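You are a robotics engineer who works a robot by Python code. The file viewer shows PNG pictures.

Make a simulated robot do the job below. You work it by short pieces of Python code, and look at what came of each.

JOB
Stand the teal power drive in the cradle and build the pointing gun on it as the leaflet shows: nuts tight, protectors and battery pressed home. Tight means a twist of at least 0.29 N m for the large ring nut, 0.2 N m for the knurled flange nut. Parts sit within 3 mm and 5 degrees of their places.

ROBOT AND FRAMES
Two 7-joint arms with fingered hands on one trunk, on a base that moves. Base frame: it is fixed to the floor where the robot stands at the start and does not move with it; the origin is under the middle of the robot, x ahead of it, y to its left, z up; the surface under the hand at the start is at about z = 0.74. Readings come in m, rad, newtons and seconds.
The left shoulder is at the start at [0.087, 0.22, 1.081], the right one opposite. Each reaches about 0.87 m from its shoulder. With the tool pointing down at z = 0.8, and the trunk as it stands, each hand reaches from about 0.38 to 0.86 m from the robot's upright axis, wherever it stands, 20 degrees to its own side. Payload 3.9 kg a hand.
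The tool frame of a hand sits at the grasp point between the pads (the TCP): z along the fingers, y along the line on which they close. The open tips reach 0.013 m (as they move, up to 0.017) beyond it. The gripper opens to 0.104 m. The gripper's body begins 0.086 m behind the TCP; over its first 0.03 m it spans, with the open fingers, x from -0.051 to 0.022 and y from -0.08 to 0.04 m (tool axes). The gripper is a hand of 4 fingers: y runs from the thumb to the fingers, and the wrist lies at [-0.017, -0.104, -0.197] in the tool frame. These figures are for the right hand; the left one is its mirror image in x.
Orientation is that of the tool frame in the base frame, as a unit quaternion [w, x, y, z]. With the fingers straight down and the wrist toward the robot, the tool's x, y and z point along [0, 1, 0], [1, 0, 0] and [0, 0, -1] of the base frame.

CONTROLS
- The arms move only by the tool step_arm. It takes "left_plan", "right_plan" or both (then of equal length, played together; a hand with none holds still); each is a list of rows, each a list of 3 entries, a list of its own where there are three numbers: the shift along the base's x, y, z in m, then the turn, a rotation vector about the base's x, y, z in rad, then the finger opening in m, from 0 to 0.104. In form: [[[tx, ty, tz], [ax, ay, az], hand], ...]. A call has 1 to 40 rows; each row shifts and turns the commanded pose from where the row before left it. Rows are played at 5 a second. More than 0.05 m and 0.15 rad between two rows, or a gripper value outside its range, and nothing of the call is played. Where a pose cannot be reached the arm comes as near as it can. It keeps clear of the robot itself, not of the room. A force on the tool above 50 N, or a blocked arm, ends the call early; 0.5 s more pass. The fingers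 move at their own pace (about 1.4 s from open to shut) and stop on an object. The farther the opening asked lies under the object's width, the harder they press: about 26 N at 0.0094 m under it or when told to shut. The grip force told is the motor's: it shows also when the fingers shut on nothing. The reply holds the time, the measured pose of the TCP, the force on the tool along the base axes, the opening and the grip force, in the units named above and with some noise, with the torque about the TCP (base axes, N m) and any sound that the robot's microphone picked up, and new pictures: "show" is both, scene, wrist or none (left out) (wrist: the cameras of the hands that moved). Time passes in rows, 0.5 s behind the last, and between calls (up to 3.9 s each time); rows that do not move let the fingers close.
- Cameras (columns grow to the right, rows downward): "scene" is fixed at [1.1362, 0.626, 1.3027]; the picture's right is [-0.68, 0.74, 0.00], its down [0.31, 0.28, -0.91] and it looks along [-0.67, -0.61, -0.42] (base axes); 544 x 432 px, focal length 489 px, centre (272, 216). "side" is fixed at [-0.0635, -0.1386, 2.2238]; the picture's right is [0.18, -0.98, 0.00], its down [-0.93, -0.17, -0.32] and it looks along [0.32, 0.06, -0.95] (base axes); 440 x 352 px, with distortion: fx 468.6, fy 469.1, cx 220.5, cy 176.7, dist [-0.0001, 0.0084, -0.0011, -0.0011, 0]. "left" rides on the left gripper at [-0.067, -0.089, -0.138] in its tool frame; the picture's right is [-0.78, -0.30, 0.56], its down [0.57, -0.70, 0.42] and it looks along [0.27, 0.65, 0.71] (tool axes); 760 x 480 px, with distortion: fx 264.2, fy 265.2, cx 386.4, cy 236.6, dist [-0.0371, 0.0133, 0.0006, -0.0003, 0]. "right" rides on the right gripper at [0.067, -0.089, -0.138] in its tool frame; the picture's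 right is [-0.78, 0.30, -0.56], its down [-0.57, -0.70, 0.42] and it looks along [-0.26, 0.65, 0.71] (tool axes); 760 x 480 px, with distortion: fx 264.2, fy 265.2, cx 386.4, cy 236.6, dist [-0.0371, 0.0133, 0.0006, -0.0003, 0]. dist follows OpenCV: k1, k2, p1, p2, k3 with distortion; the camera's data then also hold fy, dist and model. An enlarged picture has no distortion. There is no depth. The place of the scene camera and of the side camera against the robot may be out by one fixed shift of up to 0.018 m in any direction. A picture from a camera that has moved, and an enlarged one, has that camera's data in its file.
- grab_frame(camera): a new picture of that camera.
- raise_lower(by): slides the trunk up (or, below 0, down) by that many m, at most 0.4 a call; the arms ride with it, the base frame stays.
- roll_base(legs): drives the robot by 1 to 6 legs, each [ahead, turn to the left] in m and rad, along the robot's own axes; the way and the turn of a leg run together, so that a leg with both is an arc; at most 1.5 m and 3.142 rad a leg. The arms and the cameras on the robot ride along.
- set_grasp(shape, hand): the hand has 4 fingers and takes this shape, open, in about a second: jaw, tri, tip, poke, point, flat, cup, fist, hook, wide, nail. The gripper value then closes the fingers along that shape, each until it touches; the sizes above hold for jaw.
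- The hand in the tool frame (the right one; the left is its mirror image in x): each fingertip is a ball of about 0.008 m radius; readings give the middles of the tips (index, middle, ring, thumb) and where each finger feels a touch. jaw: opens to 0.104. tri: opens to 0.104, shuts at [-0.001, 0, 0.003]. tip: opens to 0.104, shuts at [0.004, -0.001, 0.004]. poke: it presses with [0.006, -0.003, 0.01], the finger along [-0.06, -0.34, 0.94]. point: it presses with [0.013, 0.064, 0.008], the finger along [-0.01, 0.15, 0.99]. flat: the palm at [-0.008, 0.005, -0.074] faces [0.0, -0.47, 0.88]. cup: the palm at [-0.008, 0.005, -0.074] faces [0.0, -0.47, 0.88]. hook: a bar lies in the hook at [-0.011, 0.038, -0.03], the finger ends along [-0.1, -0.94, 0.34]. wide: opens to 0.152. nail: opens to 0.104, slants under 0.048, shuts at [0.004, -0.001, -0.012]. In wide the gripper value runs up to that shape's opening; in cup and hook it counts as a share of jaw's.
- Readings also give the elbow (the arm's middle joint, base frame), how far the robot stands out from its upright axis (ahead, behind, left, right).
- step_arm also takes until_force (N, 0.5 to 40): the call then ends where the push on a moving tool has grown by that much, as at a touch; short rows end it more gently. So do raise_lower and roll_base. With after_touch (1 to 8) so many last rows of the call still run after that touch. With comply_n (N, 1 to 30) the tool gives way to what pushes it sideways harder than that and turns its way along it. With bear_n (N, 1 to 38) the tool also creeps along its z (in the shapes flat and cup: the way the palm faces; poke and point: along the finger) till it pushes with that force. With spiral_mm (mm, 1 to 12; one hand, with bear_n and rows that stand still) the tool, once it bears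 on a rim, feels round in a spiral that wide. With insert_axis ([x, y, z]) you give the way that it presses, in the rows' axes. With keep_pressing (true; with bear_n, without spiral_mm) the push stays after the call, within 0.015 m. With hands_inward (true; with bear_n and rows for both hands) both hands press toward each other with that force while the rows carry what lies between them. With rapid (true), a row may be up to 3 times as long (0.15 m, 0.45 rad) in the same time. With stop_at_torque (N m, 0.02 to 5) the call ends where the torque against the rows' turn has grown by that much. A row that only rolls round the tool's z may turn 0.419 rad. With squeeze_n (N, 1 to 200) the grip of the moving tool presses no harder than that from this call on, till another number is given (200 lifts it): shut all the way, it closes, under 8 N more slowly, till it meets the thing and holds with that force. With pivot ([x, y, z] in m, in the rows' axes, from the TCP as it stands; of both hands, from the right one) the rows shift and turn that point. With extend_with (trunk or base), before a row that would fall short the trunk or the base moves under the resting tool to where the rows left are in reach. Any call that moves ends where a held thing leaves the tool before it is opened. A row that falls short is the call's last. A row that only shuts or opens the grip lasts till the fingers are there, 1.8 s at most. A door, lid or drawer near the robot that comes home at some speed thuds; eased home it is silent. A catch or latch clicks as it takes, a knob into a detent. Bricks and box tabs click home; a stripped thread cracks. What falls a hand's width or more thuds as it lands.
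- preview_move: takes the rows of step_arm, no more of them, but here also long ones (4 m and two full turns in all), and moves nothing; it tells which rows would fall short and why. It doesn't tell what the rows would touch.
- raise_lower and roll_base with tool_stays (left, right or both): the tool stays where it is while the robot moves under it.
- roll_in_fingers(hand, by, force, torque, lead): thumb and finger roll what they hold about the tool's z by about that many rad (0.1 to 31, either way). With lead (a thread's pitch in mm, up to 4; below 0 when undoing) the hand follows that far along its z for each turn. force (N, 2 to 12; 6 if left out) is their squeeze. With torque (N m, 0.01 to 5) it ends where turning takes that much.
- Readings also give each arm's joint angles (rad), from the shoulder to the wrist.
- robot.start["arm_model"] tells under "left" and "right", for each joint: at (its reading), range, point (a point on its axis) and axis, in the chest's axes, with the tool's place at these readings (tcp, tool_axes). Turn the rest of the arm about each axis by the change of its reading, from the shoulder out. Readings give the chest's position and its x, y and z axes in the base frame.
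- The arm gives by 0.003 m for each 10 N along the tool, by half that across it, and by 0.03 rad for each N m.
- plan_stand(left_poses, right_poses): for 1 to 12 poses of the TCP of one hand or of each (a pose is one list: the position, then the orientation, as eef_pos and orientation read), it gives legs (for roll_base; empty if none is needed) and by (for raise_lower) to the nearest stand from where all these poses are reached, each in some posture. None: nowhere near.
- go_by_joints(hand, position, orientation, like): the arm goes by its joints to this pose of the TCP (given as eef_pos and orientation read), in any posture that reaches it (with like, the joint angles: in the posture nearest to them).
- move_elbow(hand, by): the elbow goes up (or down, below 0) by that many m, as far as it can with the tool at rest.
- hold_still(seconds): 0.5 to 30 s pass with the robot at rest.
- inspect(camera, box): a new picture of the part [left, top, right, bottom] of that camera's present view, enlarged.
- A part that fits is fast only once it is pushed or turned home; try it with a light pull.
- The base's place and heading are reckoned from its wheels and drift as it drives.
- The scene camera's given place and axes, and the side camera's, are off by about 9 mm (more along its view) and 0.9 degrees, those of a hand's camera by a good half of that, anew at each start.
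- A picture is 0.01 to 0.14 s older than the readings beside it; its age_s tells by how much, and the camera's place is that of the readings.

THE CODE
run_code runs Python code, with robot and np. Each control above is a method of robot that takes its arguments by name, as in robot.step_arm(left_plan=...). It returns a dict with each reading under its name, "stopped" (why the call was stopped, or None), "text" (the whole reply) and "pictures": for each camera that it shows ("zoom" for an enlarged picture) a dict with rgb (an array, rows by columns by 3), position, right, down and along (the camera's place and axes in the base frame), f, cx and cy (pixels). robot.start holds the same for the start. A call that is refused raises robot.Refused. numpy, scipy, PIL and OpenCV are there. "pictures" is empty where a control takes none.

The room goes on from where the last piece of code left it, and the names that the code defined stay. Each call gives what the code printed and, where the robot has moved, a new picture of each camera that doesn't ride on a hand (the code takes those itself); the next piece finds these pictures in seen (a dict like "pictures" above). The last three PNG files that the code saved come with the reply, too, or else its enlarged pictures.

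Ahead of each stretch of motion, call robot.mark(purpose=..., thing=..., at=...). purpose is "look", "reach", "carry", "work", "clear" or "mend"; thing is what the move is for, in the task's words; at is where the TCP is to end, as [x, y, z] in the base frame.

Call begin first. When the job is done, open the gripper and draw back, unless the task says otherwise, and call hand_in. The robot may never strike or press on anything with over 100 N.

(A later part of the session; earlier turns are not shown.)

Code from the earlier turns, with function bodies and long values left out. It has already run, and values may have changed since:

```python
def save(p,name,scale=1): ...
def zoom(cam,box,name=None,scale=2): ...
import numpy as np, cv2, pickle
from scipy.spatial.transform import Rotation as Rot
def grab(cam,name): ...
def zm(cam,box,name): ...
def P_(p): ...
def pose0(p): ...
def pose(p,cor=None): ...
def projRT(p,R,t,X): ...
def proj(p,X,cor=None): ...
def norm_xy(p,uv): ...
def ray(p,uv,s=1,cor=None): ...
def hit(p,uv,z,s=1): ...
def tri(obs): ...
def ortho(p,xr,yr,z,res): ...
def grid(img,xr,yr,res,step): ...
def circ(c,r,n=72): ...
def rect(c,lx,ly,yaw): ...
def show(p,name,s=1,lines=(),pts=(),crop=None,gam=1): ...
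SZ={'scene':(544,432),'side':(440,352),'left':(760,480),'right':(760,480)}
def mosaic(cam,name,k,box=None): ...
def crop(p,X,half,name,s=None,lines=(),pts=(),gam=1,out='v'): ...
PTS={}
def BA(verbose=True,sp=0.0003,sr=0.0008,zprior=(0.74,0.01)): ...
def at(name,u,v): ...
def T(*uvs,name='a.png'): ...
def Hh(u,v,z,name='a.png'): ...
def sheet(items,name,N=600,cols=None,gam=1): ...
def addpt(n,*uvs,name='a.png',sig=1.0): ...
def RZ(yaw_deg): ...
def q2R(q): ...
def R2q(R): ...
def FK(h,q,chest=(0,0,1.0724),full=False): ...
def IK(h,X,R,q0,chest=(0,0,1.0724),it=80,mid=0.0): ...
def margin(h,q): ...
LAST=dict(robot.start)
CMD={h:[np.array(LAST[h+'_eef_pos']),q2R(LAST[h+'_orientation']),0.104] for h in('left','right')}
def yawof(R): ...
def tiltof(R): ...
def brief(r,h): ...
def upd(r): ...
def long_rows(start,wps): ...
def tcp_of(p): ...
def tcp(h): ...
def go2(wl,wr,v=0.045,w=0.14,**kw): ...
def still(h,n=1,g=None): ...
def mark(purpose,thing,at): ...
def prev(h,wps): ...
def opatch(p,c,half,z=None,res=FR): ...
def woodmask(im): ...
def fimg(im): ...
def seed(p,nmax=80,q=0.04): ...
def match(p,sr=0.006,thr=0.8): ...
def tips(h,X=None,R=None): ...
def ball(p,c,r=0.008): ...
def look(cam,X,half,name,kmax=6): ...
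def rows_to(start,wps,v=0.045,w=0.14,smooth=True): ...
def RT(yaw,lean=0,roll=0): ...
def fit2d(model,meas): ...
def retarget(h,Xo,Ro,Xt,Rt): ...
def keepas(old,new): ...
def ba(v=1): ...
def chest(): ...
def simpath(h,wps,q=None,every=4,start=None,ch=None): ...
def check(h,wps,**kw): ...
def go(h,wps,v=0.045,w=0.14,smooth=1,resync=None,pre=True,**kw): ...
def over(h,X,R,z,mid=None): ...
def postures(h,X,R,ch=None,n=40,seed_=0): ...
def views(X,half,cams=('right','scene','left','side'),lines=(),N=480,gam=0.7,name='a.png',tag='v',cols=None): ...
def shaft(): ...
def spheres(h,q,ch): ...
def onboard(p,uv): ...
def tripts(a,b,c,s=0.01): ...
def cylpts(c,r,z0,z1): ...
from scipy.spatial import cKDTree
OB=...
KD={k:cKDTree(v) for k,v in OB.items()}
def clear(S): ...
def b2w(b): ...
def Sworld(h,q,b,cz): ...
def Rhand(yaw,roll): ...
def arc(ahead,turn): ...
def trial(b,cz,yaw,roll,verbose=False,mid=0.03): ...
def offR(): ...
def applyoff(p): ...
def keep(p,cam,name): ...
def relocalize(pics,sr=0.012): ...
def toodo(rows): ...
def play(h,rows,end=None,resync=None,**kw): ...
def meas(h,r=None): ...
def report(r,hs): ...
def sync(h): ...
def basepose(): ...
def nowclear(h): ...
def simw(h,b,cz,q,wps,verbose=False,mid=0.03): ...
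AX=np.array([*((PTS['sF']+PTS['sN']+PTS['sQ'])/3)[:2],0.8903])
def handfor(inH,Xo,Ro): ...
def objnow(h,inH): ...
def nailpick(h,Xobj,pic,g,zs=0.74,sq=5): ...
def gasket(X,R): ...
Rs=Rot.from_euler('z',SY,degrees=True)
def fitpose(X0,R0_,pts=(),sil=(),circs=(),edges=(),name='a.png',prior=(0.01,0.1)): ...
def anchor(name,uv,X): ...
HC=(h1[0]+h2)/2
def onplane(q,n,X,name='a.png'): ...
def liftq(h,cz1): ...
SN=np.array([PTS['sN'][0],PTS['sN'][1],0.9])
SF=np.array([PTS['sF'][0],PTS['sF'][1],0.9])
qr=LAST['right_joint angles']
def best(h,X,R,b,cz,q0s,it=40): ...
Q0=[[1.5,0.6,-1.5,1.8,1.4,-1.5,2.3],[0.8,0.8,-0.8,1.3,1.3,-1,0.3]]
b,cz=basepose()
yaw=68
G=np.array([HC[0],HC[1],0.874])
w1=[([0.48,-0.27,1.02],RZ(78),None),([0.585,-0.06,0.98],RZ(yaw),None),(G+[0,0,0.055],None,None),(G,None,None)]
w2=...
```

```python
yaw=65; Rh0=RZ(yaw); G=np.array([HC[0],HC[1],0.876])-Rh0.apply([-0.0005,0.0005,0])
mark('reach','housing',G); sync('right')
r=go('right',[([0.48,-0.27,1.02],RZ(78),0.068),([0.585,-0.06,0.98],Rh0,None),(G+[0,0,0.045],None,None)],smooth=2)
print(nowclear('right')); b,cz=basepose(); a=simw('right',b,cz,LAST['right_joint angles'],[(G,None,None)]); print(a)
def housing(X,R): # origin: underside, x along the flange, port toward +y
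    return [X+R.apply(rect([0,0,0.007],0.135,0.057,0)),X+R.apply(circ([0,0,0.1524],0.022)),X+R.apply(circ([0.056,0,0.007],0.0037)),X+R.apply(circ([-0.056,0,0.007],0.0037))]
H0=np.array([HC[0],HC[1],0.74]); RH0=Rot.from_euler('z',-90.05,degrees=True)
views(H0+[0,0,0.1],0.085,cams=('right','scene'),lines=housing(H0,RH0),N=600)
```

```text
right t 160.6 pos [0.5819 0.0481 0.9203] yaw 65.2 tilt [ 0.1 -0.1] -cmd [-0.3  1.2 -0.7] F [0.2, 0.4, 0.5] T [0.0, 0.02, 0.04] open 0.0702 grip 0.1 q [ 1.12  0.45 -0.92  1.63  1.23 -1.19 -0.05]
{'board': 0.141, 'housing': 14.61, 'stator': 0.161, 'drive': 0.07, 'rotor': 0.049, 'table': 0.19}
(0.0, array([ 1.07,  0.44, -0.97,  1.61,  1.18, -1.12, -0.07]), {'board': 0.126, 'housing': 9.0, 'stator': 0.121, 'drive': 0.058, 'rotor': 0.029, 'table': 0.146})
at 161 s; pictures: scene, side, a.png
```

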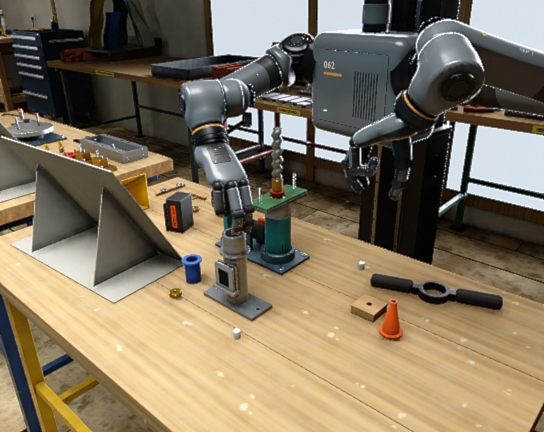

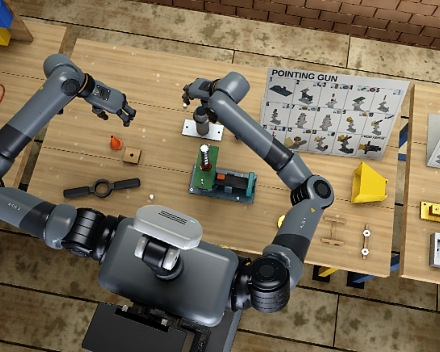

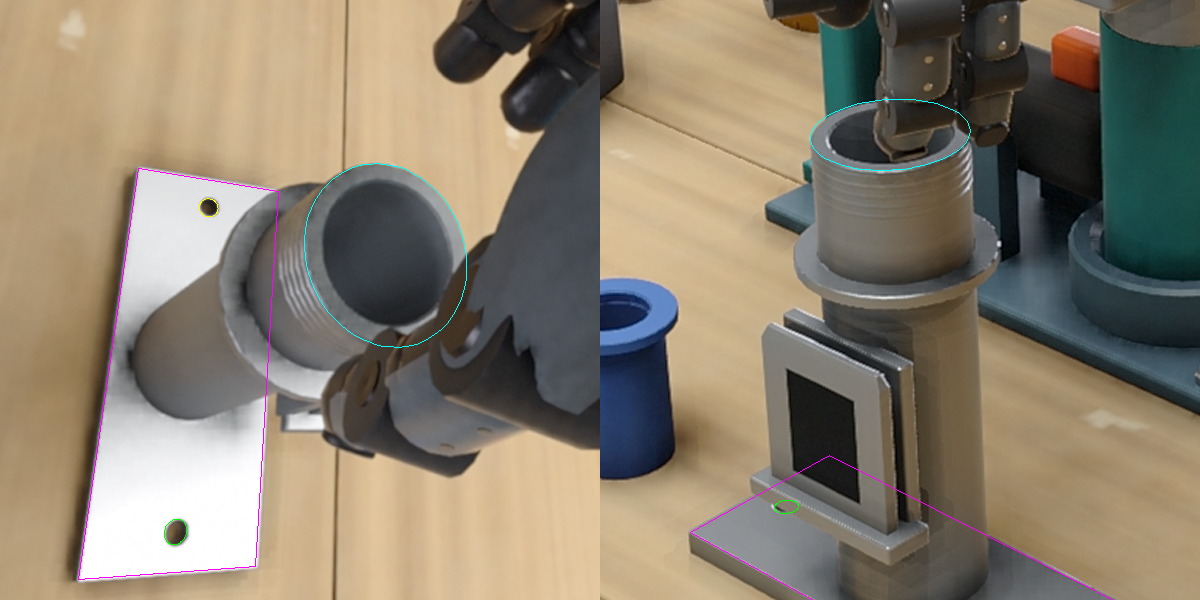

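```python
r=go('right',[(G+[0,-0.0006,0.001],None,0.066,0.018)],smooth=1,pre=False)
r=play('right',still('right',2,0.0),squeeze_n=200); print(r['right_fingertips'])
Xg,Rg=tcp('right'); HinH=(Rg.inv().apply(H0-Xg),Rg.inv()*RH0)
mark('carry','housing',[AX[0],AX[1],1.03])
r=go('right',[(CMD['right'][0]+[0,0,0.025],None,None,0.006)],smooth=0,pre=False)
Xo,Ro=objnow('right',HinH)
views(Xo+[0,0,0.07],0.095,cams=('right','scene','side'),lines=housing(Xo,Ro),N=640)
```

```text
right t 161.9 pos [0.5808 0.0475 0.8758] yaw 65.3 tilt [0.2 0. ] -cmd [-1.4  1.2 -1.2] F [0.7, 0.9, -0.7] T [0.0, -0.03, -0.02] open 0.0681 grip 0.2 q [ 1.06  0.43 -0.96  1.61  1.18 -1.13 -0.08]
right t 164.2 pos [0.5809 0.0474 0.8761] yaw 65.3 tilt [0.2 0. ] -cmd [-1.3  1.1 -0.9] F [0.0, 0.6, 0.8] T [0.02, 0.01, -0.01] open 0.0302 grip 26.1 q [ 1.06  0.44 -0.96  1.61  1.18 -1.13 -0.08]
    right_mean force: [0.2, 0.11, 0.19] | right_touch: [[0.0086, 0.0182, 0.0043], [-0.0098, 0.0181, 0.0037], -, [0.0006, -0.0234, 0.0027]]
[[0.009, 0.0233, 0.0051], [-0.011, 0.0223, 0.0039], [-0.0294, -0.0068, -0.06], [-0.0004, -0.0293, 0.0029]]
right t 165.6 pos [0.5819 0.0467 0.9014] yaw 65.3 tilt [0.1 0.1] -cmd [-0.3  0.4 -0.6] F [-0.4, -0.1, -3.6] T [-0.01, -0.02, 0.0] open 0.0294 grip 26.3 q [ 1.09  0.44 -0.93  1.62  1.2  -1.17 -0.06]
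    right_touch: [[0.0078, 0.0181, 0.0045], [-0.0105, 0.0178, 0.0034], -, [0.0012, -0.0236, 0.0037]]
at 166 s; pictures: scene, side, a.png
```

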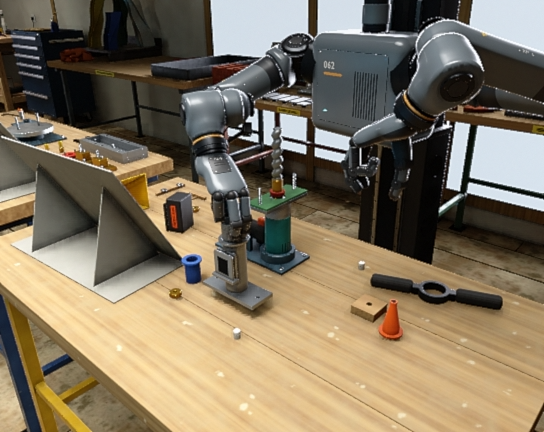

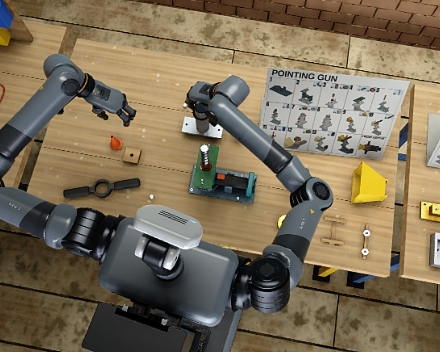

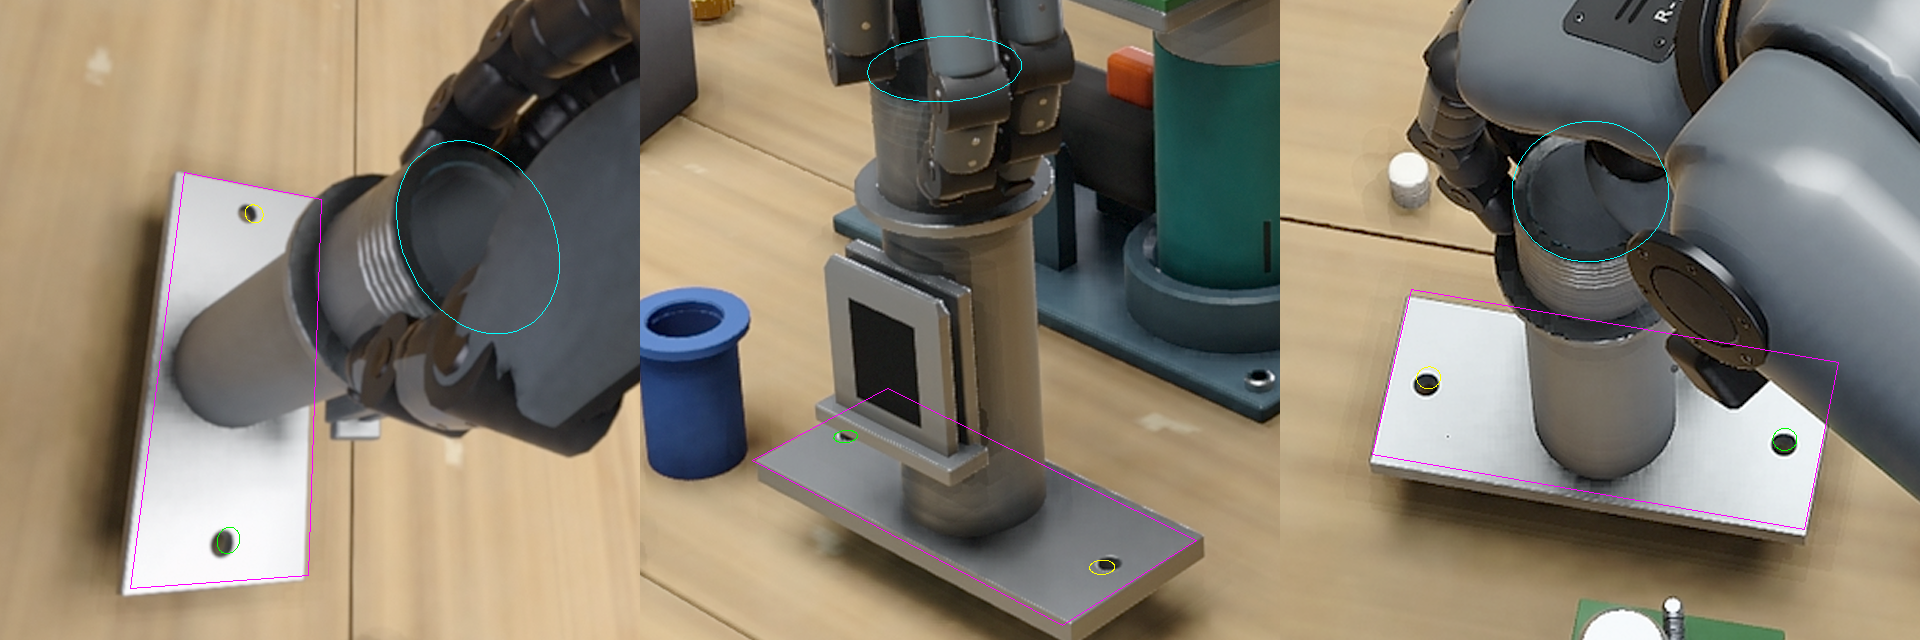

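```python
Xf,Rf=fitpose(Xo,Ro,pts=[((-0.056,0,0.007),(247,212)),((0.056,0,0.007),(222,542)),((-0.056,0,0.007),(1109,563)),((-0.056,0,0.007),(1427,384)),((0.056,0,0.007),(1783,443)),((0.0675,0.0285,0.007),(758,460)),((-0.0675,0.0285,0.007),(1072,624))],sil=[(0.022,(871,100)),(0.022,(1516,230))],prior=(0.005,0.03))
Xt,Rt=tcp_of('vright'); HinH=(Rt.inv().apply(Xf-Xt),Rt.inv()*Rf)
ph,Rh=handfor(HinH,[AX[0],AX[1],1.054],Rs); print(ph,yawof(Rh))
p=CMD['right'][0]
wps=[([p[0],p[1],1.05],None,None,0.035),([0.555,0.04,1.17],RZ(95),None),([0.47,0.015,1.21],RZ(135),None),(ph+[0.008,0,0.018],Rh,None),(ph,None,None,0.01)]
assert check('right',wps+[(ph-[0,0,0.165],None,None)])
r=go('right',wps,smooth=2,pre=False)
Xo,Ro=objnow('right',HinH)
views(Xo,0.08,cams=('right','scene','left','side'),lines=housing(Xo,Ro)+[circ(AX+[-0.0026,0,0.1545],0.0095)],N=600,cols=2)
```

```text
fit [0.581  0.0465 0.766 ] tilt xy deg [ 0.96 -0.06] yaw -89.54 err [0.6 0.7 0.2 0.5 0.5 0.1 0.5] [-0.1 -0.2]
[ 0.4029 -0.0043  1.1898] 155.3092771151998
right t 170.3 pos [ 0.4041 -0.0037  1.1893] yaw 155.3 tilt [0.1 0.8] -cmd [ 1.1  0.6 -0.5] F [0.9, 0.0, -4.0] T [0.06, 0.01, 0.03] open 0.0294 grip 25.8 q [ 1.67  0.56 -0.68  1.5   2.44 -1.99 -1.1 ]
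    right_touch: [[0.0076, 0.0175, 0.0042], [-0.0083, 0.0168, 0.0048], -, [0.0009, -0.0247, 0.0027]]
at 170 s; pictures: scene, side, a.png
```

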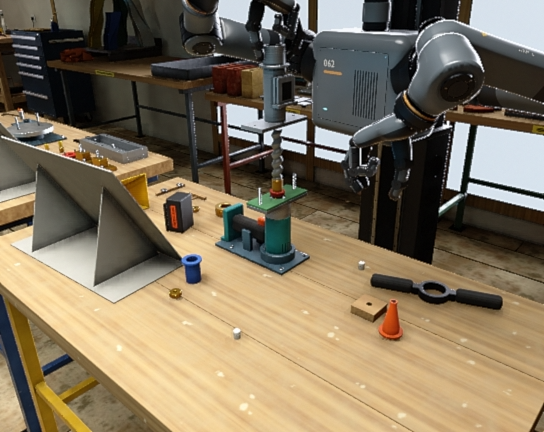

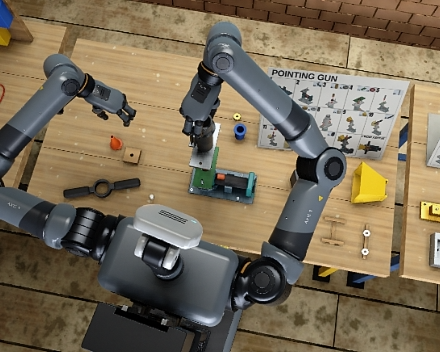

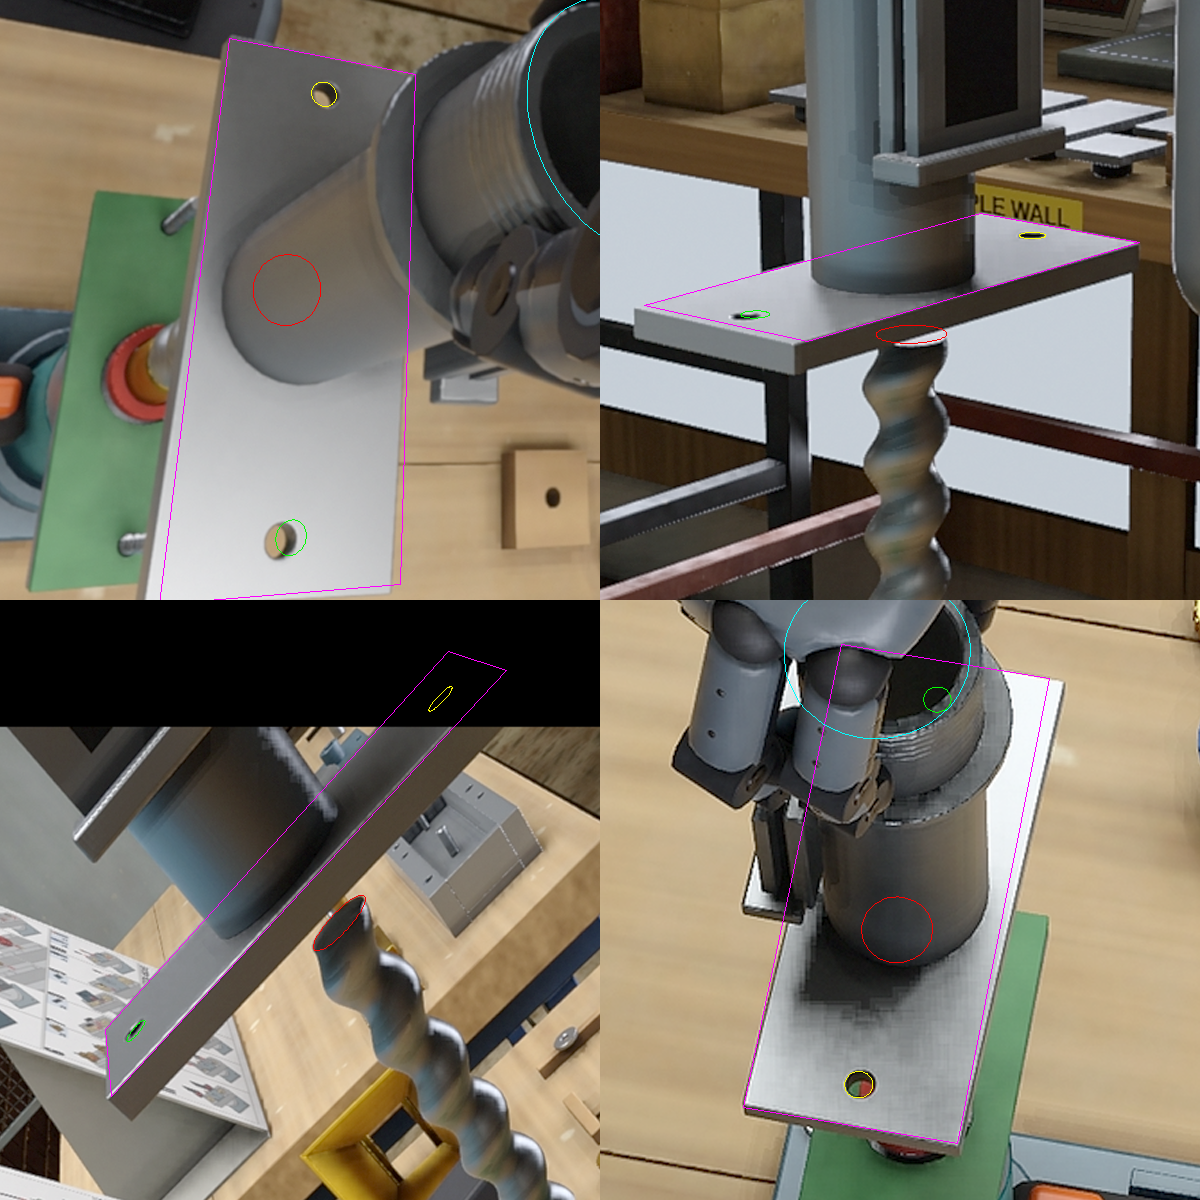

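```python
Xf,Rf=fitpose(Xo,Ro,pts=[((-0.056,0,0.007),(324,95)),((0.056,0,0.007),(281,541)),((-0.056,0,0.007),(1032,236)),((0.056,0,0.007),(747,316)),((-0.056,0,0.007),(860,1085)),((0.0675,-0.0285,0.007),(1064,682)),((0.056,0,0.007),(135,1030)),((0.0675,0.0285,0.007),(797,343)),((-0.0675,0.0285,0.007),(1138,243))],sil=[(0.022,(814,20)),(0.022,(812,260)),(0.029,(1013,715)),(0.029,(372,170))],prior=(0.005,0.03))
p1,R1=retarget('right',Xf,Rf,[AX[0],AX[1],1.049],Rs); print((p1-CMD['right'][0])*1e3)
Xt,Rt=tcp_of('vright'); HinH=(Rt.inv().apply(Xf-Xt),Rt.inv()*Rf)
r=go('right',[(p1,R1,None,0.005),(p1-[0,0,0.111],None,None,0.005)],smooth=0,until_force=4,pre=False)
Xo,Ro=objnow('right',HinH); print(Xo)
L=housing(Xo,Ro)+[circ(PTS['sF'],0.002),circ(PTS['sN'],0.002)]
it=[]
for c,X in [('right',PTS['sN']),('scene',PTS['sN']),('left',PTS['sN']),('side',PTS['sN']),('right',PTS['sF']),('scene',PTS['sF']),('left',PTS['sF'])]:
    nm='g%d'%len(it); look(c,X+[0,0,0.005],0.022,nm); it.append((nm,X+[0,0,0.005],0.022,L))
look('scene',Xo+[0,0,0.07],0.085,'g7'); it.append(('g7',Xo+[0,0,0.07],0.085,L))
sheet(it,'a.png',N=470,cols=4,gam=0.7)
```

```text
fit [ 0.4052 -0.0041  1.055 ] tilt xy deg [0.2  0.27] yaw -0.85 err [0.2 0.3 0.2 0.2 0.4 1.  0.4 0.1 0.1] [ -1.9  -0.1   1.  -11.3]
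[-2.8133  0.8047 -6.0439]
right t 175.8 pos [ 0.4006 -0.0029  1.0729] yaw 156.5 tilt [0.1 1.3] -cmd [0.5 0.7 0.1] F [0.1, -0.3, -3.3] T [-0.03, 0.03, -0.01] open 0.0288 grip 26.0 q [ 1.44  0.58 -0.79  1.74  2.28 -1.84 -1.21]
    right_touch: [[0.0083, 0.0179, 0.0039], [-0.0087, 0.0177, 0.0044], -, [0.0015, -0.0239, 0.0031]]
[ 0.4014 -0.0026  0.9374]
at 176 s; pictures: scene, side, a.png
```

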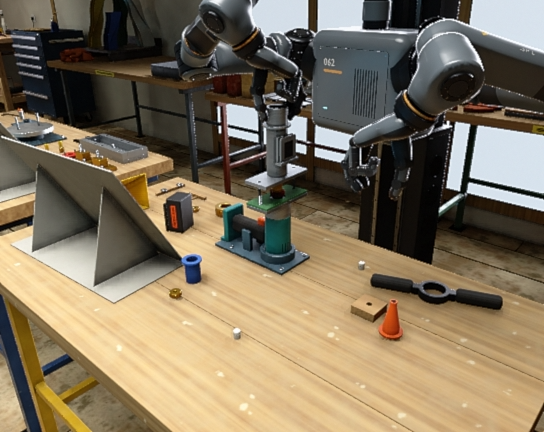

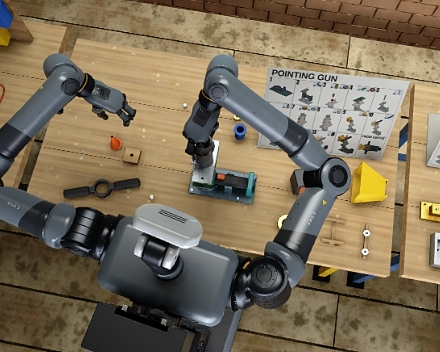

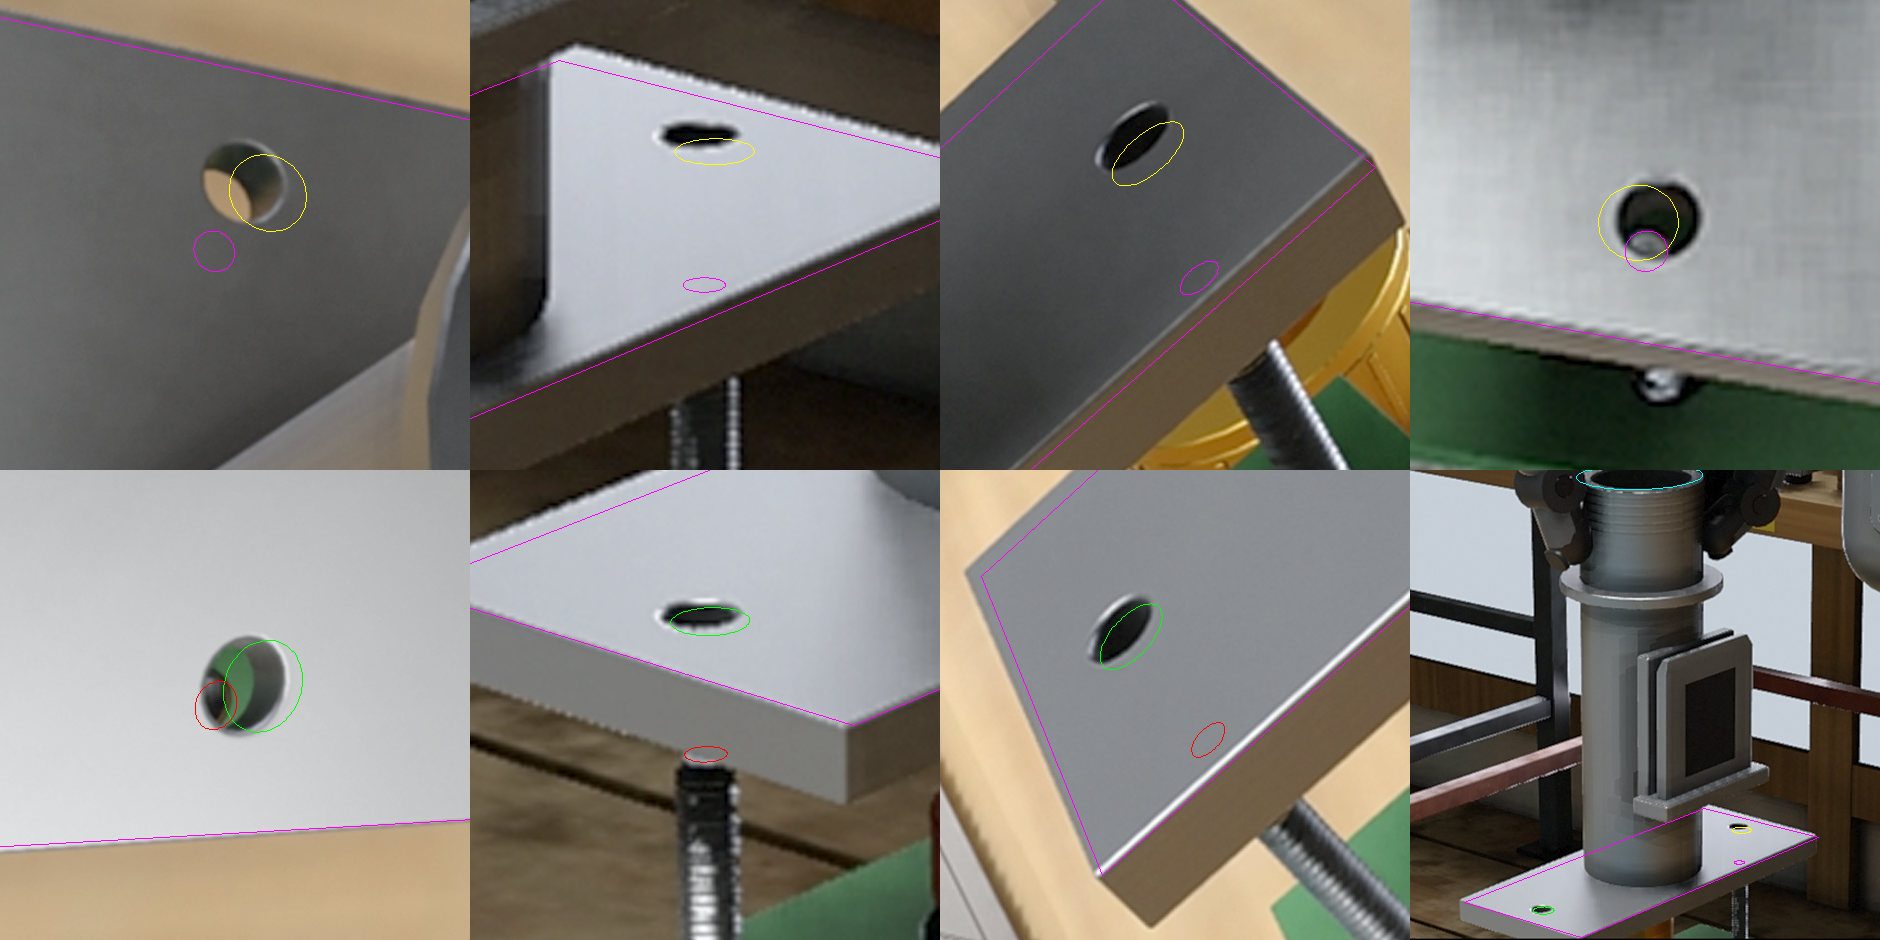

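```python
N_=(-0.056,0,0.007); F_=(0.056,0,0.007)
Xf,Rf=fitpose(Xo,Ro,pts=[(N_,(245,181)),(N_,(698,135)),(N_,(1133,137)),(N_,(1658,220)),(F_,(245,686)),(F_,(699,616)),(F_,(1121,630))],sil=[(0.022,(1581,640)),(0.022,(1700,540)),(0.029,(1560,580)),(0.029,(1722,578)),(0.022,(1585,860)),(0.022,(1701,850))],prior=(0.005,0.03))
for s,n in((1,'sF'),(-1,'sN')): print(n,((Xf+Rf.apply([0.056*s,0,0]))-PTS[n])*1e3)
p1,R1=retarget('right',Xf,Rf,[AX[0],AX[1],0.9345],Rs); print((p1-CMD['right'][0])*1e3)
r=go('right',[(p1,R1,None,0.002),(p1-[0,0,0.008],None,None,0.002),(p1-[0,0,0.044],None,None,0.003)],smooth=0,until_force=7,pre=False)
print('bottom z',0.9345-(p1[2]-CMD['right'][0][2]))
views(AX+[0,0,0.02],0.075,cams=('scene','left'),N=640)
```

```text
fit [ 0.4013 -0.0046  0.9381] tilt xy deg [0.56 0.76] yaw 0.60 err [0.7 0.1 0.1 0.4 0.2 0.1 0.5] [-0.5 -0.9 -0.5 -0.1 -0.5 -0.5]
sF [-1.4128 -1.9899  6.1043]
sN [-1.4812 -2.24    6.9502]
[ 0.1299  0.2113 -3.5953]
right t 179.9 pos [ 0.4008 -0.0031  1.0323] yaw 156.6 tilt [0.6 1.8] -cmd [0.5 0.2 7.1] F [0.6, -0.1, -2.2] T [-0.01, 0.03, 0.02] open 0.0292 grip 25.7 q [ 1.36  0.58 -0.83  1.79  2.2  -1.8  -1.25]
    right_touch: [[0.0079, 0.0184, 0.0038], [-0.0084, 0.0165, 0.0041], -, [0.0021, -0.024, 0.0029]] | stopped in row 18 (right hand): the force on the tool changed by as much as was asked
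bottom z 0.8975907584339057
at 180 s; pictures: scene, side, a.png
```

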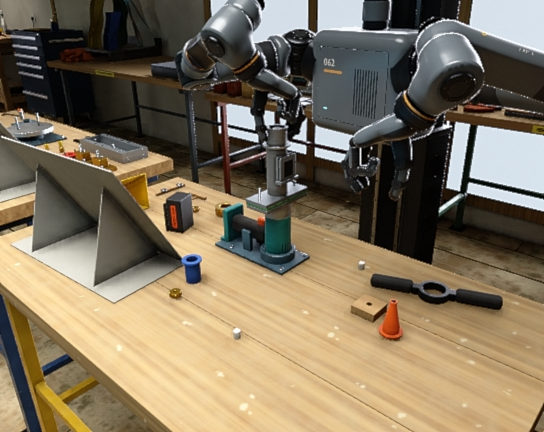

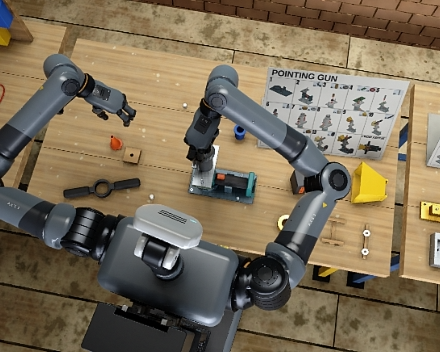

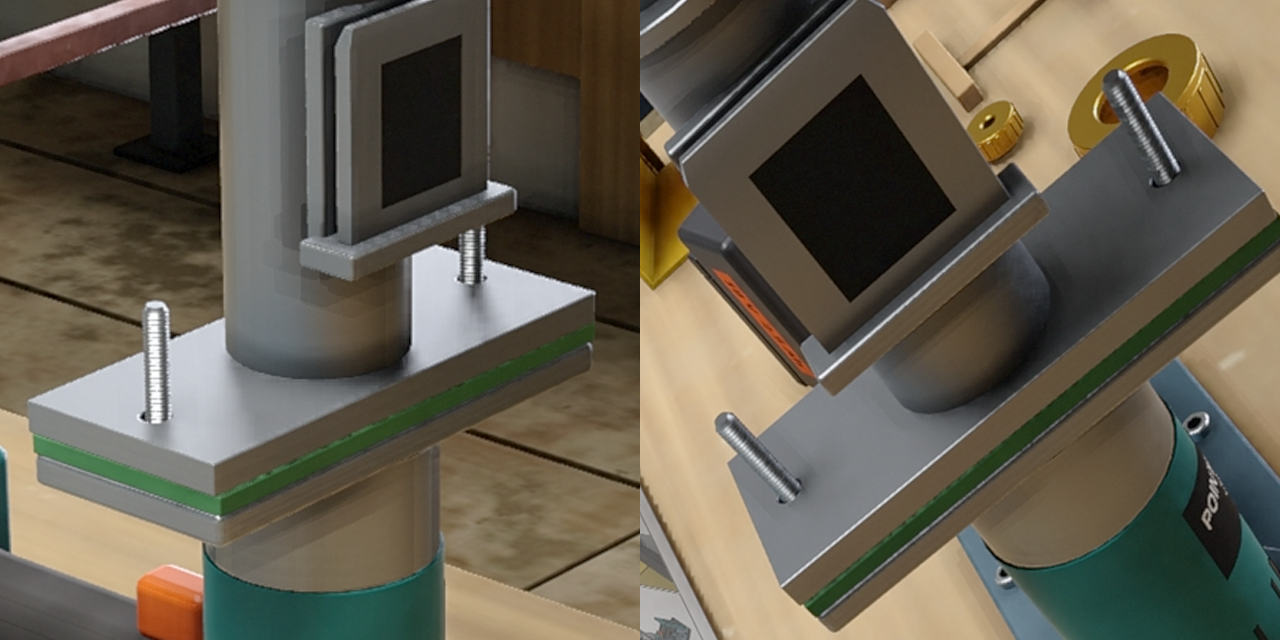

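```python
r=go('right',[(CMD['right'][0]-[0,0,0.002],None,None,0.002)],smooth=0,pre=False)
mark('clear','housing',[0.33,-0.53,0.83])
r=play('right',still('right',1,0.066))
p=sync('right')[0]
W1=np.array([0.3255,-0.5335,0.755]); Rw=RZ(90)
r=go('right',[(p+[0,0,0.055],None,None,0.025),([0.42,-0.15,1.09],RZ(120),None),([0.34,-0.45,0.95],Rw,0.04),(W1+[0,0,0.075],None,None)],smooth=2)
views(AX+[0,0,0.075],0.095,cams=('scene','left'),N=640,lines=housing(AX+[0,0,0.004],Rs))
it=[]
for c,X in [('right',W1),('right',[0.2635,-0.5335,0.755]),('scene',[0.2635,-0.5335,0.755]),('sideM4',[0.2635,-0.5335,0.755]),('sideM4',W1),('sceneM',W1),('sceneM',[0.652,-0.058,0.75]),('sideM3',[0.652,-0.058,0.75])]:
    nm='g%d'%len(it)
    if c in SZ: look(c,X,0.02,nm)
    else: nm=c
    it.append((nm,X,0.02))
sheet(it,'b.png',N=400,cols=4,gam=0.8)
```

```text
right t 180.3 pos [ 0.4005 -0.0032  1.032 ] yaw 156.6 tilt [0.6 1.9] -cmd [-0.3 -0.1  1.7] F [0.6, 0.5, 1.7] T [-0.01, -0.02, 0.04] open 0.0288 grip 26.2 q [ 1.36  0.59 -0.83  1.79  2.2  -1.8  -1.25]
    right_touch: [[0.0086, 0.0178, 0.0046], [-0.0087, 0.0171, 0.0043], -, [0.0016, -0.0239, 0.003]]
right t 182.8 pos [ 0.4006 -0.0029  1.0321] yaw 156.6 tilt [0.6 1.8] -cmd [-0.2  0.2  1.8] F [-0.4, -0.3, 0.0] T [-0.03, -0.01, -0.02] open 0.0681 grip 0.0 q [ 1.36  0.58 -0.83  1.79  2.2  -1.8  -1.24]
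    right_mean force: [-0.1, 0.08, 0.06]
right t 187.7 pos [ 0.3242 -0.5326  0.8264] yaw 90.1 tilt [0.1 0.1] -cmd [-1.3  0.9 -3.6] F [-0.5, -0.2, -0.1] T [0.01, 0.0, 0.02] open 0.0402 grip 0.0 q [ 0.32  1.74 -0.68  1.57  2.4  -1.38 -1.92]
at 188 s; pictures: scene, side, a.png, b.png
```

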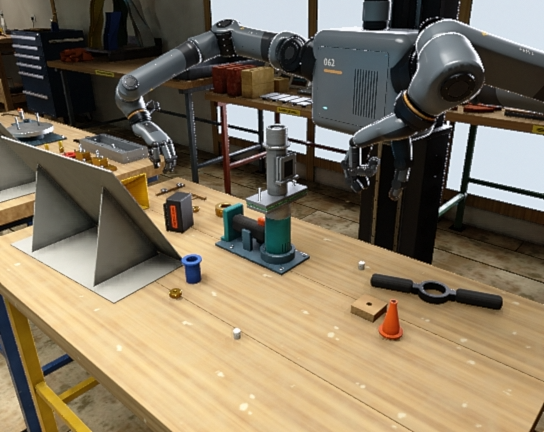

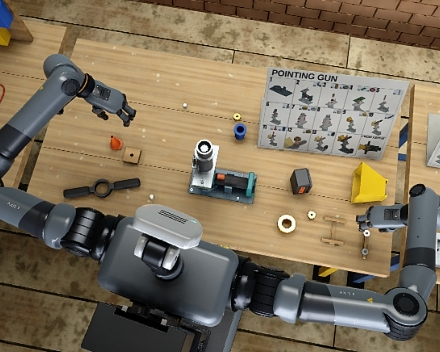

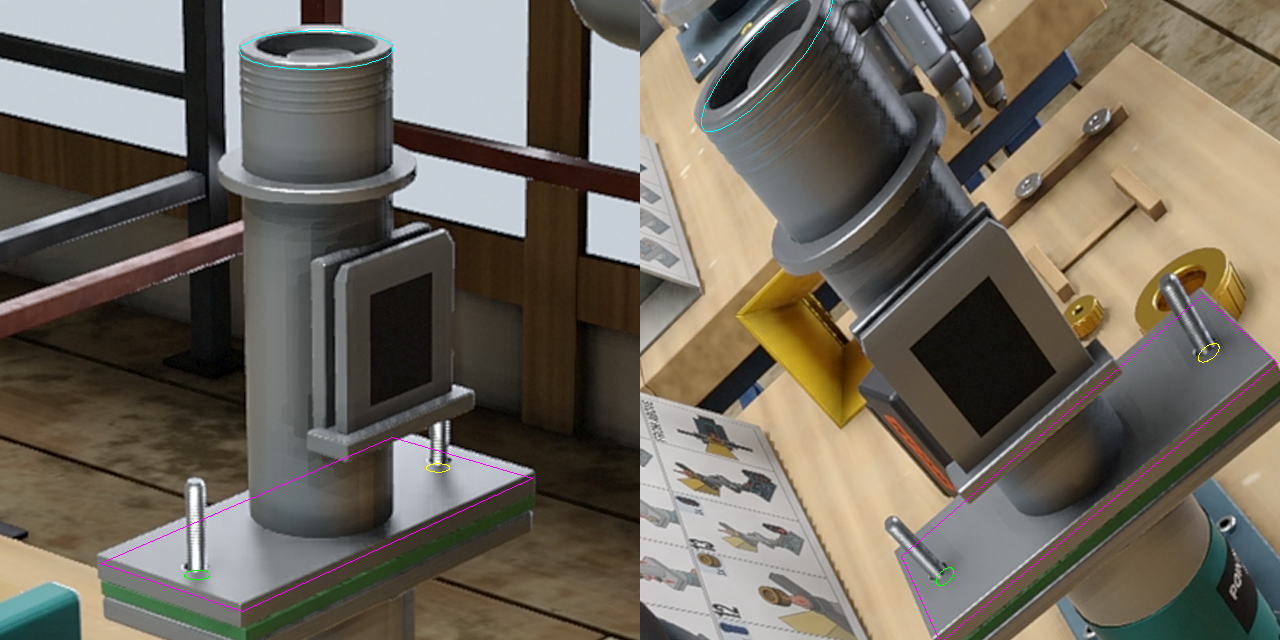

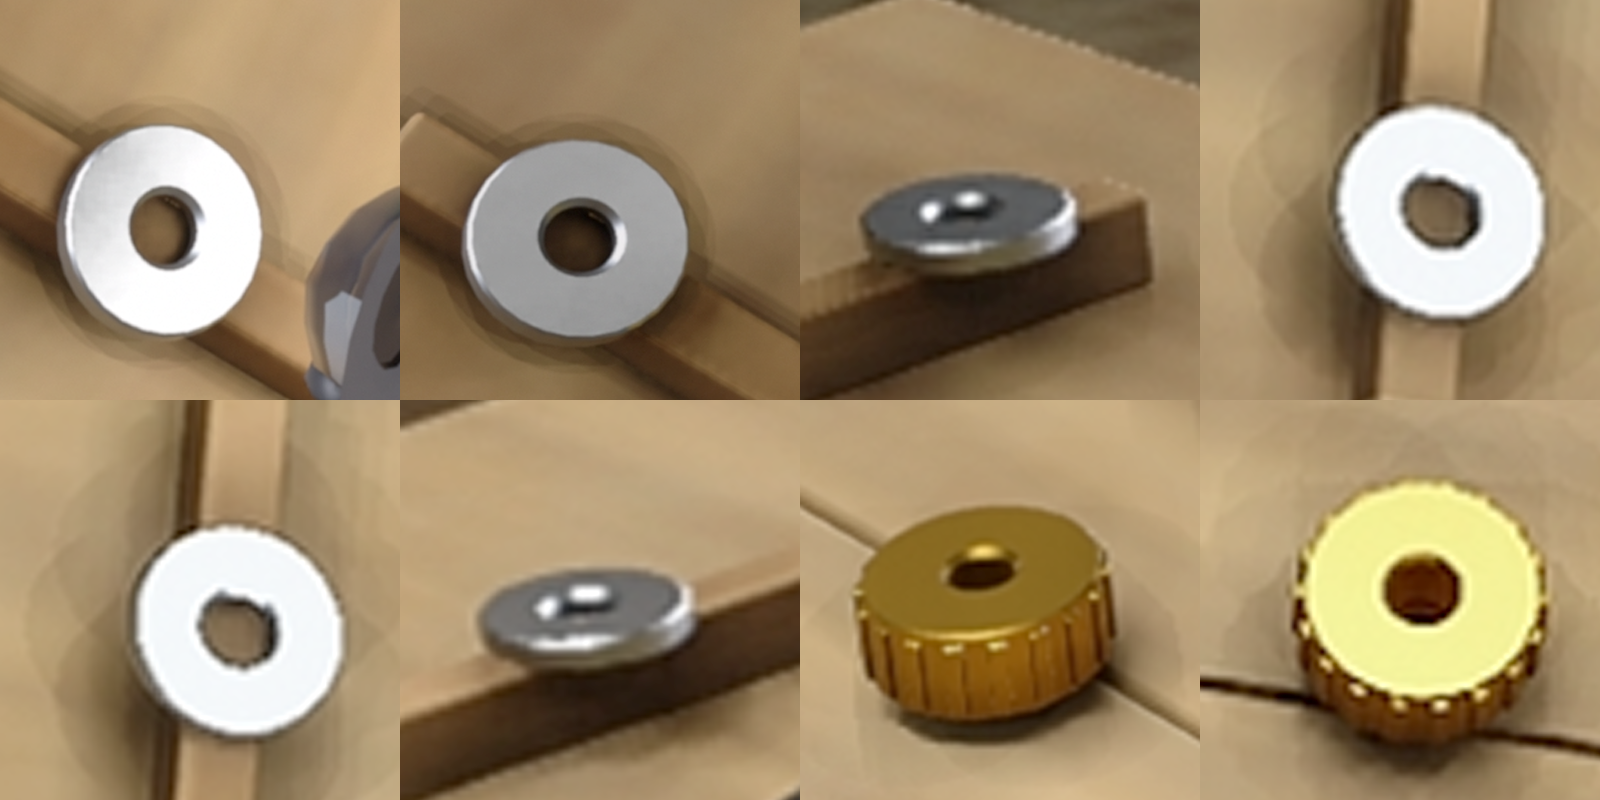

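```python
n='b.png'
W1,e1=T((165,228),(238,630),(587,606),name=n); W2,e2=T((580,237),(968,211),(1440,211),name=n); print(W1,e1,W2,e2)
N1,e1=T((982,570),(1421,589),name=n); print('nut1',N1,e1,'r',np.linalg.norm(Hh(1297,592,N1[2],n)-Hh(1545,592,N1[2],n))/2)
print('washer r',np.linalg.norm(Hh(133,630,W1[2],n)-Hh(344,630,W1[2],n))/2)
Wc=Hh(165,228,W1[2],n); X,R=tcp_of('g0'); print(Wc,X)
MT3=np.array([-0.0005,-0.002,0])
d=Wc-(X+R.apply(MT3)); p=CMD['right'][0]+[d[0],d[1],0]; dz=CMD['right'][0][2]-meas('right')[0][2]; print(d,dz)
mark('reach','washer',[p[0],p[1],0.757])
r=go('right',[([p[0],p[1],0.775+0.003],None,0.036,0.025),([p[0],p[1],0.757+0.003],None,None,0.008)],smooth=1)
tr=tips('right'); print(r['right_fingertips'],tr[[0,1,3]])
look('right',W1,0.03,'vright'); look('scene',W1,0.03,'vscene')
sheet([('vright',W1,0.03,[circ(W1,0.0108)]+[ball('vright',tr[i]) for i in(0,1,3)]),('vscene',W1,0.035,[circ(W1,0.0108)])],'a.png',N=500,gam=0.7)
```

```text
[ 0.324  -0.5376  0.7531] [0.5 0.5 0.4] [ 0.264  -0.5377  0.7532] [0.6 0.4 0.6]
nut1 [ 0.6523 -0.06    0.7528] [0.1 0.1] r 0.01238004327453984
washer r 0.01056580242916343
[ 0.324  -0.5371  0.7531] [ 0.3242 -0.5327  0.8264]
[-0.0006 -0.0023 -0.0733] 0.0035999999999999366
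right t 189.3 pos [ 0.3242 -0.5359  0.7578] yaw 90.1 tilt [0.1 0. ] -cmd [-0.7 -0.1 -2.2] F [0.3, 0.1, -1.2] T [-0.02, -0.02, -0.01] open 0.0363 grip 0.0 q [ 0.33  1.57 -0.75  1.46  2.29 -1.33 -1.97]
[[0.009, 0.0258, 0.0042], [-0.0105, 0.026, 0.0035], [-0.0306, -0.0069, -0.0547], [0.0001, -0.0271, 0.0033]] [[ 0.3149 -0.5102  0.7537]
 [ 0.3344 -0.51    0.7545]
 [ 0.324  -0.5631  0.7546]]
at 189 s; pictures: scene, side, a.png
```

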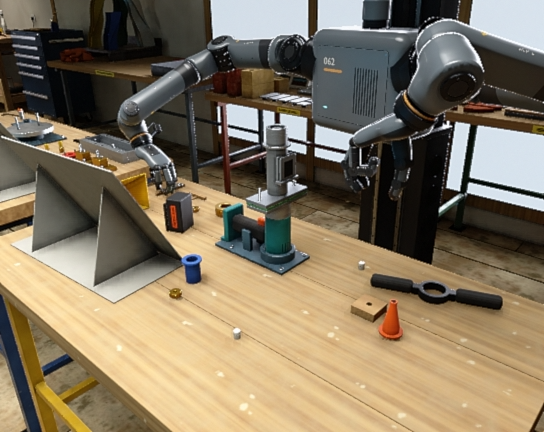

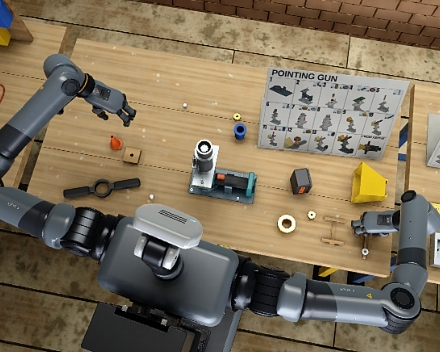

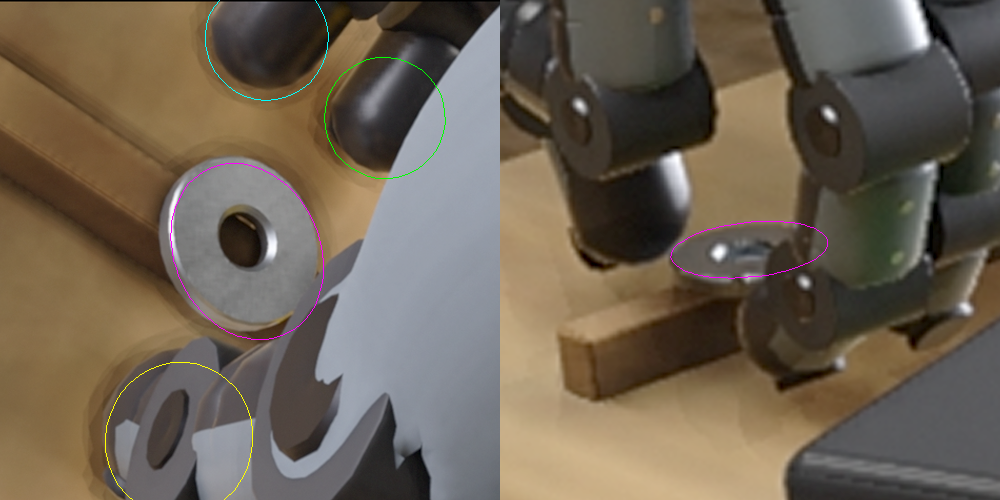

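```python
r=play('right',[[[-0.0003,-0.0008,-0.0028],[0,0,0],0.03]]+still('right',2,0.0),squeeze_n=5); print(r['right_fingertips'])
Xg,Rg=tcp('right')
mark('carry','washer',[SF[0],SF[1],0.915])
r=go('right',[(CMD['right'][0]+[0,0,0.024],None,None,0.008)],smooth=0,pre=False)
X,R=tcp('right'); Xh=X+R.apply([0,-0.001,0.002])
views(Xh,0.025,cams=('right','scene'),lines=[circ(Xh,0.0106)],N=500)
```

```text
right t 191.2 pos [ 0.3244 -0.5362  0.754 ] yaw 90.2 tilt [ 0. -0.] -cmd [-0.2  0.4 -3.2] F [-0.1, -0.1, -0.2] T [-0.01, 0.01, -0.02] open 0.013 grip 3.4 q [ 0.33  1.56 -0.75  1.45  2.29 -1.33 -1.98]
    right_mean force: [-0.12, -0.01, 0.15] | right_touch: [[0.0063, 0.0087, 0.0039], [-0.0076, 0.0069, 0.0027], -, [0.0007, -0.0113, 0.0028]]
[[0.0081, 0.013, 0.0043], [-0.0108, 0.012, 0.0044], [-0.03, -0.0068, -0.0558], [-0.0002, -0.0182, 0.0027]]
right t 192.3 pos [ 0.3243 -0.5372  0.7779] yaw 90.1 tilt [0.1 0. ] -cmd [-0.2 -0.6 -3.3] F [0.2, -0.2, 0.2] T [-0.01, 0.01, 0.02] open 0.0111 grip 4.6 q [ 0.33  1.62 -0.72  1.49  2.32 -1.35 -1.96]
    right_touch: [[0.0058, 0.0076, 0.0036], [-0.0069, 0.007, 0.0043], -, [0.0011, -0.0112, 0.003]]
at 192 s; pictures: scene, side, a.png
```

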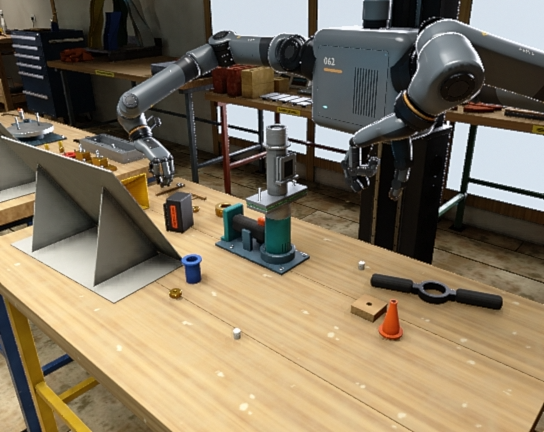

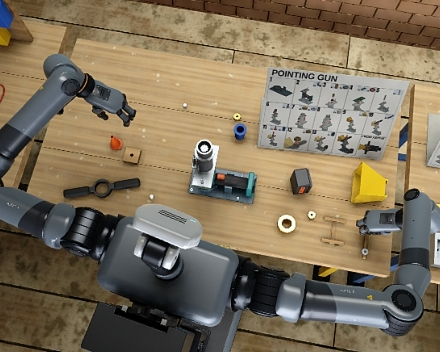

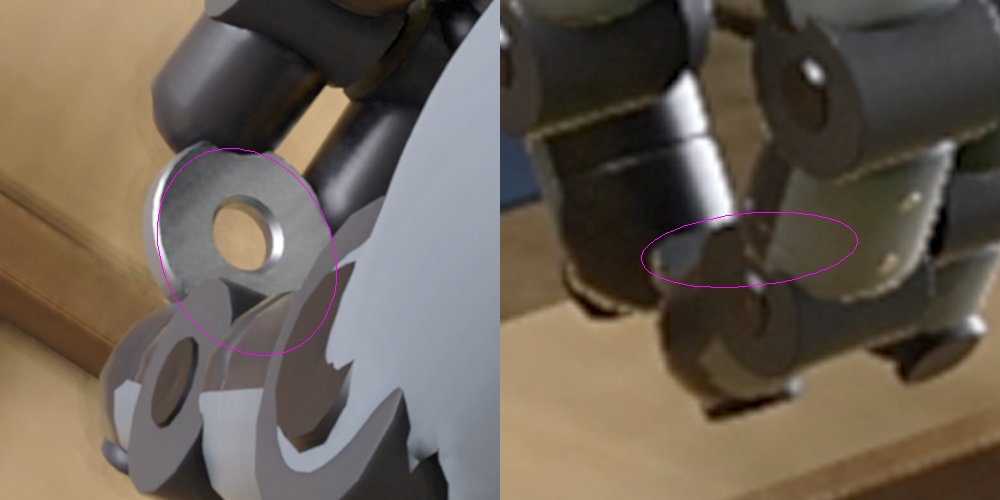

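```python
Xt,Rt=tcp_of('vright'); Xw=Hh(248,233,Xt[2]-0.002); WinH=(Rt.inv().apply(Xw-Xt),Rt.inv()); print(WinH[0])
OB['rotor']=np.vstack([cylpts(AX,0.022,0.9,1.048),circ(AX+[0,0,0.122],0.029,24)]); KD['rotor']=cKDTree(OB['rotor'])
Rw=RZ(78); sF=PTS['sF'].copy(); ph=sF+[0,0,0.012]-Rw.apply(WinH[0])
wps=[([0.335,-0.52,0.88],None,None,0.035),([0.46,-0.32,0.965],None,None),(ph+[0.025,-0.07,0.025],Rw,None),(ph+[0.004,-0.004,0.012],None,None,0.03),(ph,None,None,0.012)]
b,cz=basepose(); print(simw('right',b,cz,LAST['right_joint angles'],wps+[(ph-[0,0,0.03],None,None)]))
sync('right')
r=go('right',wps,smooth=2)
Xo,Ro=objnow('right',WinH)
L=[circ(Xo,0.0106),circ(Xo,0.0035),circ(sF,0.002)]
views(sF+[0,0,0.006],0.02,cams=('right','scene','left','side'),lines=L,N=460)
views(sF+[-0.02,0,0.06],0.09,cams=('scene','left'),N=500,name='b.png',tag='w')
```

```text
[0.0009 0.0005 0.002 ]
(0.0, array([ 1.04,  0.84, -1.01,  2.14,  1.41, -1.08, -0.09]), {'board': 0.147, 'housing': 9.0, 'stator': 0.172, 'drive': -0.005, 'rotor': 0.0, 'table': 0.082})
right t 197.1 pos [ 0.4603 -0.0028  0.945 ] yaw 78.1 tilt [0.1 0.2] -cmd [ 0.8 -0.1 -0.5] F [1.4, -0.1, -0.3] T [-0.01, 0.05, 0.0] open 0.0113 grip 5.0 q [ 1.14  0.88 -1.01  2.14  1.51 -1.08 -0.07]
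    right_touch: [[0.0061, 0.0082, 0.0034], [-0.0067, 0.0059, 0.004], -, [0.0011, -0.0111, 0.0023]]
at 197 s; pictures: scene, side, a.png, b.png
```

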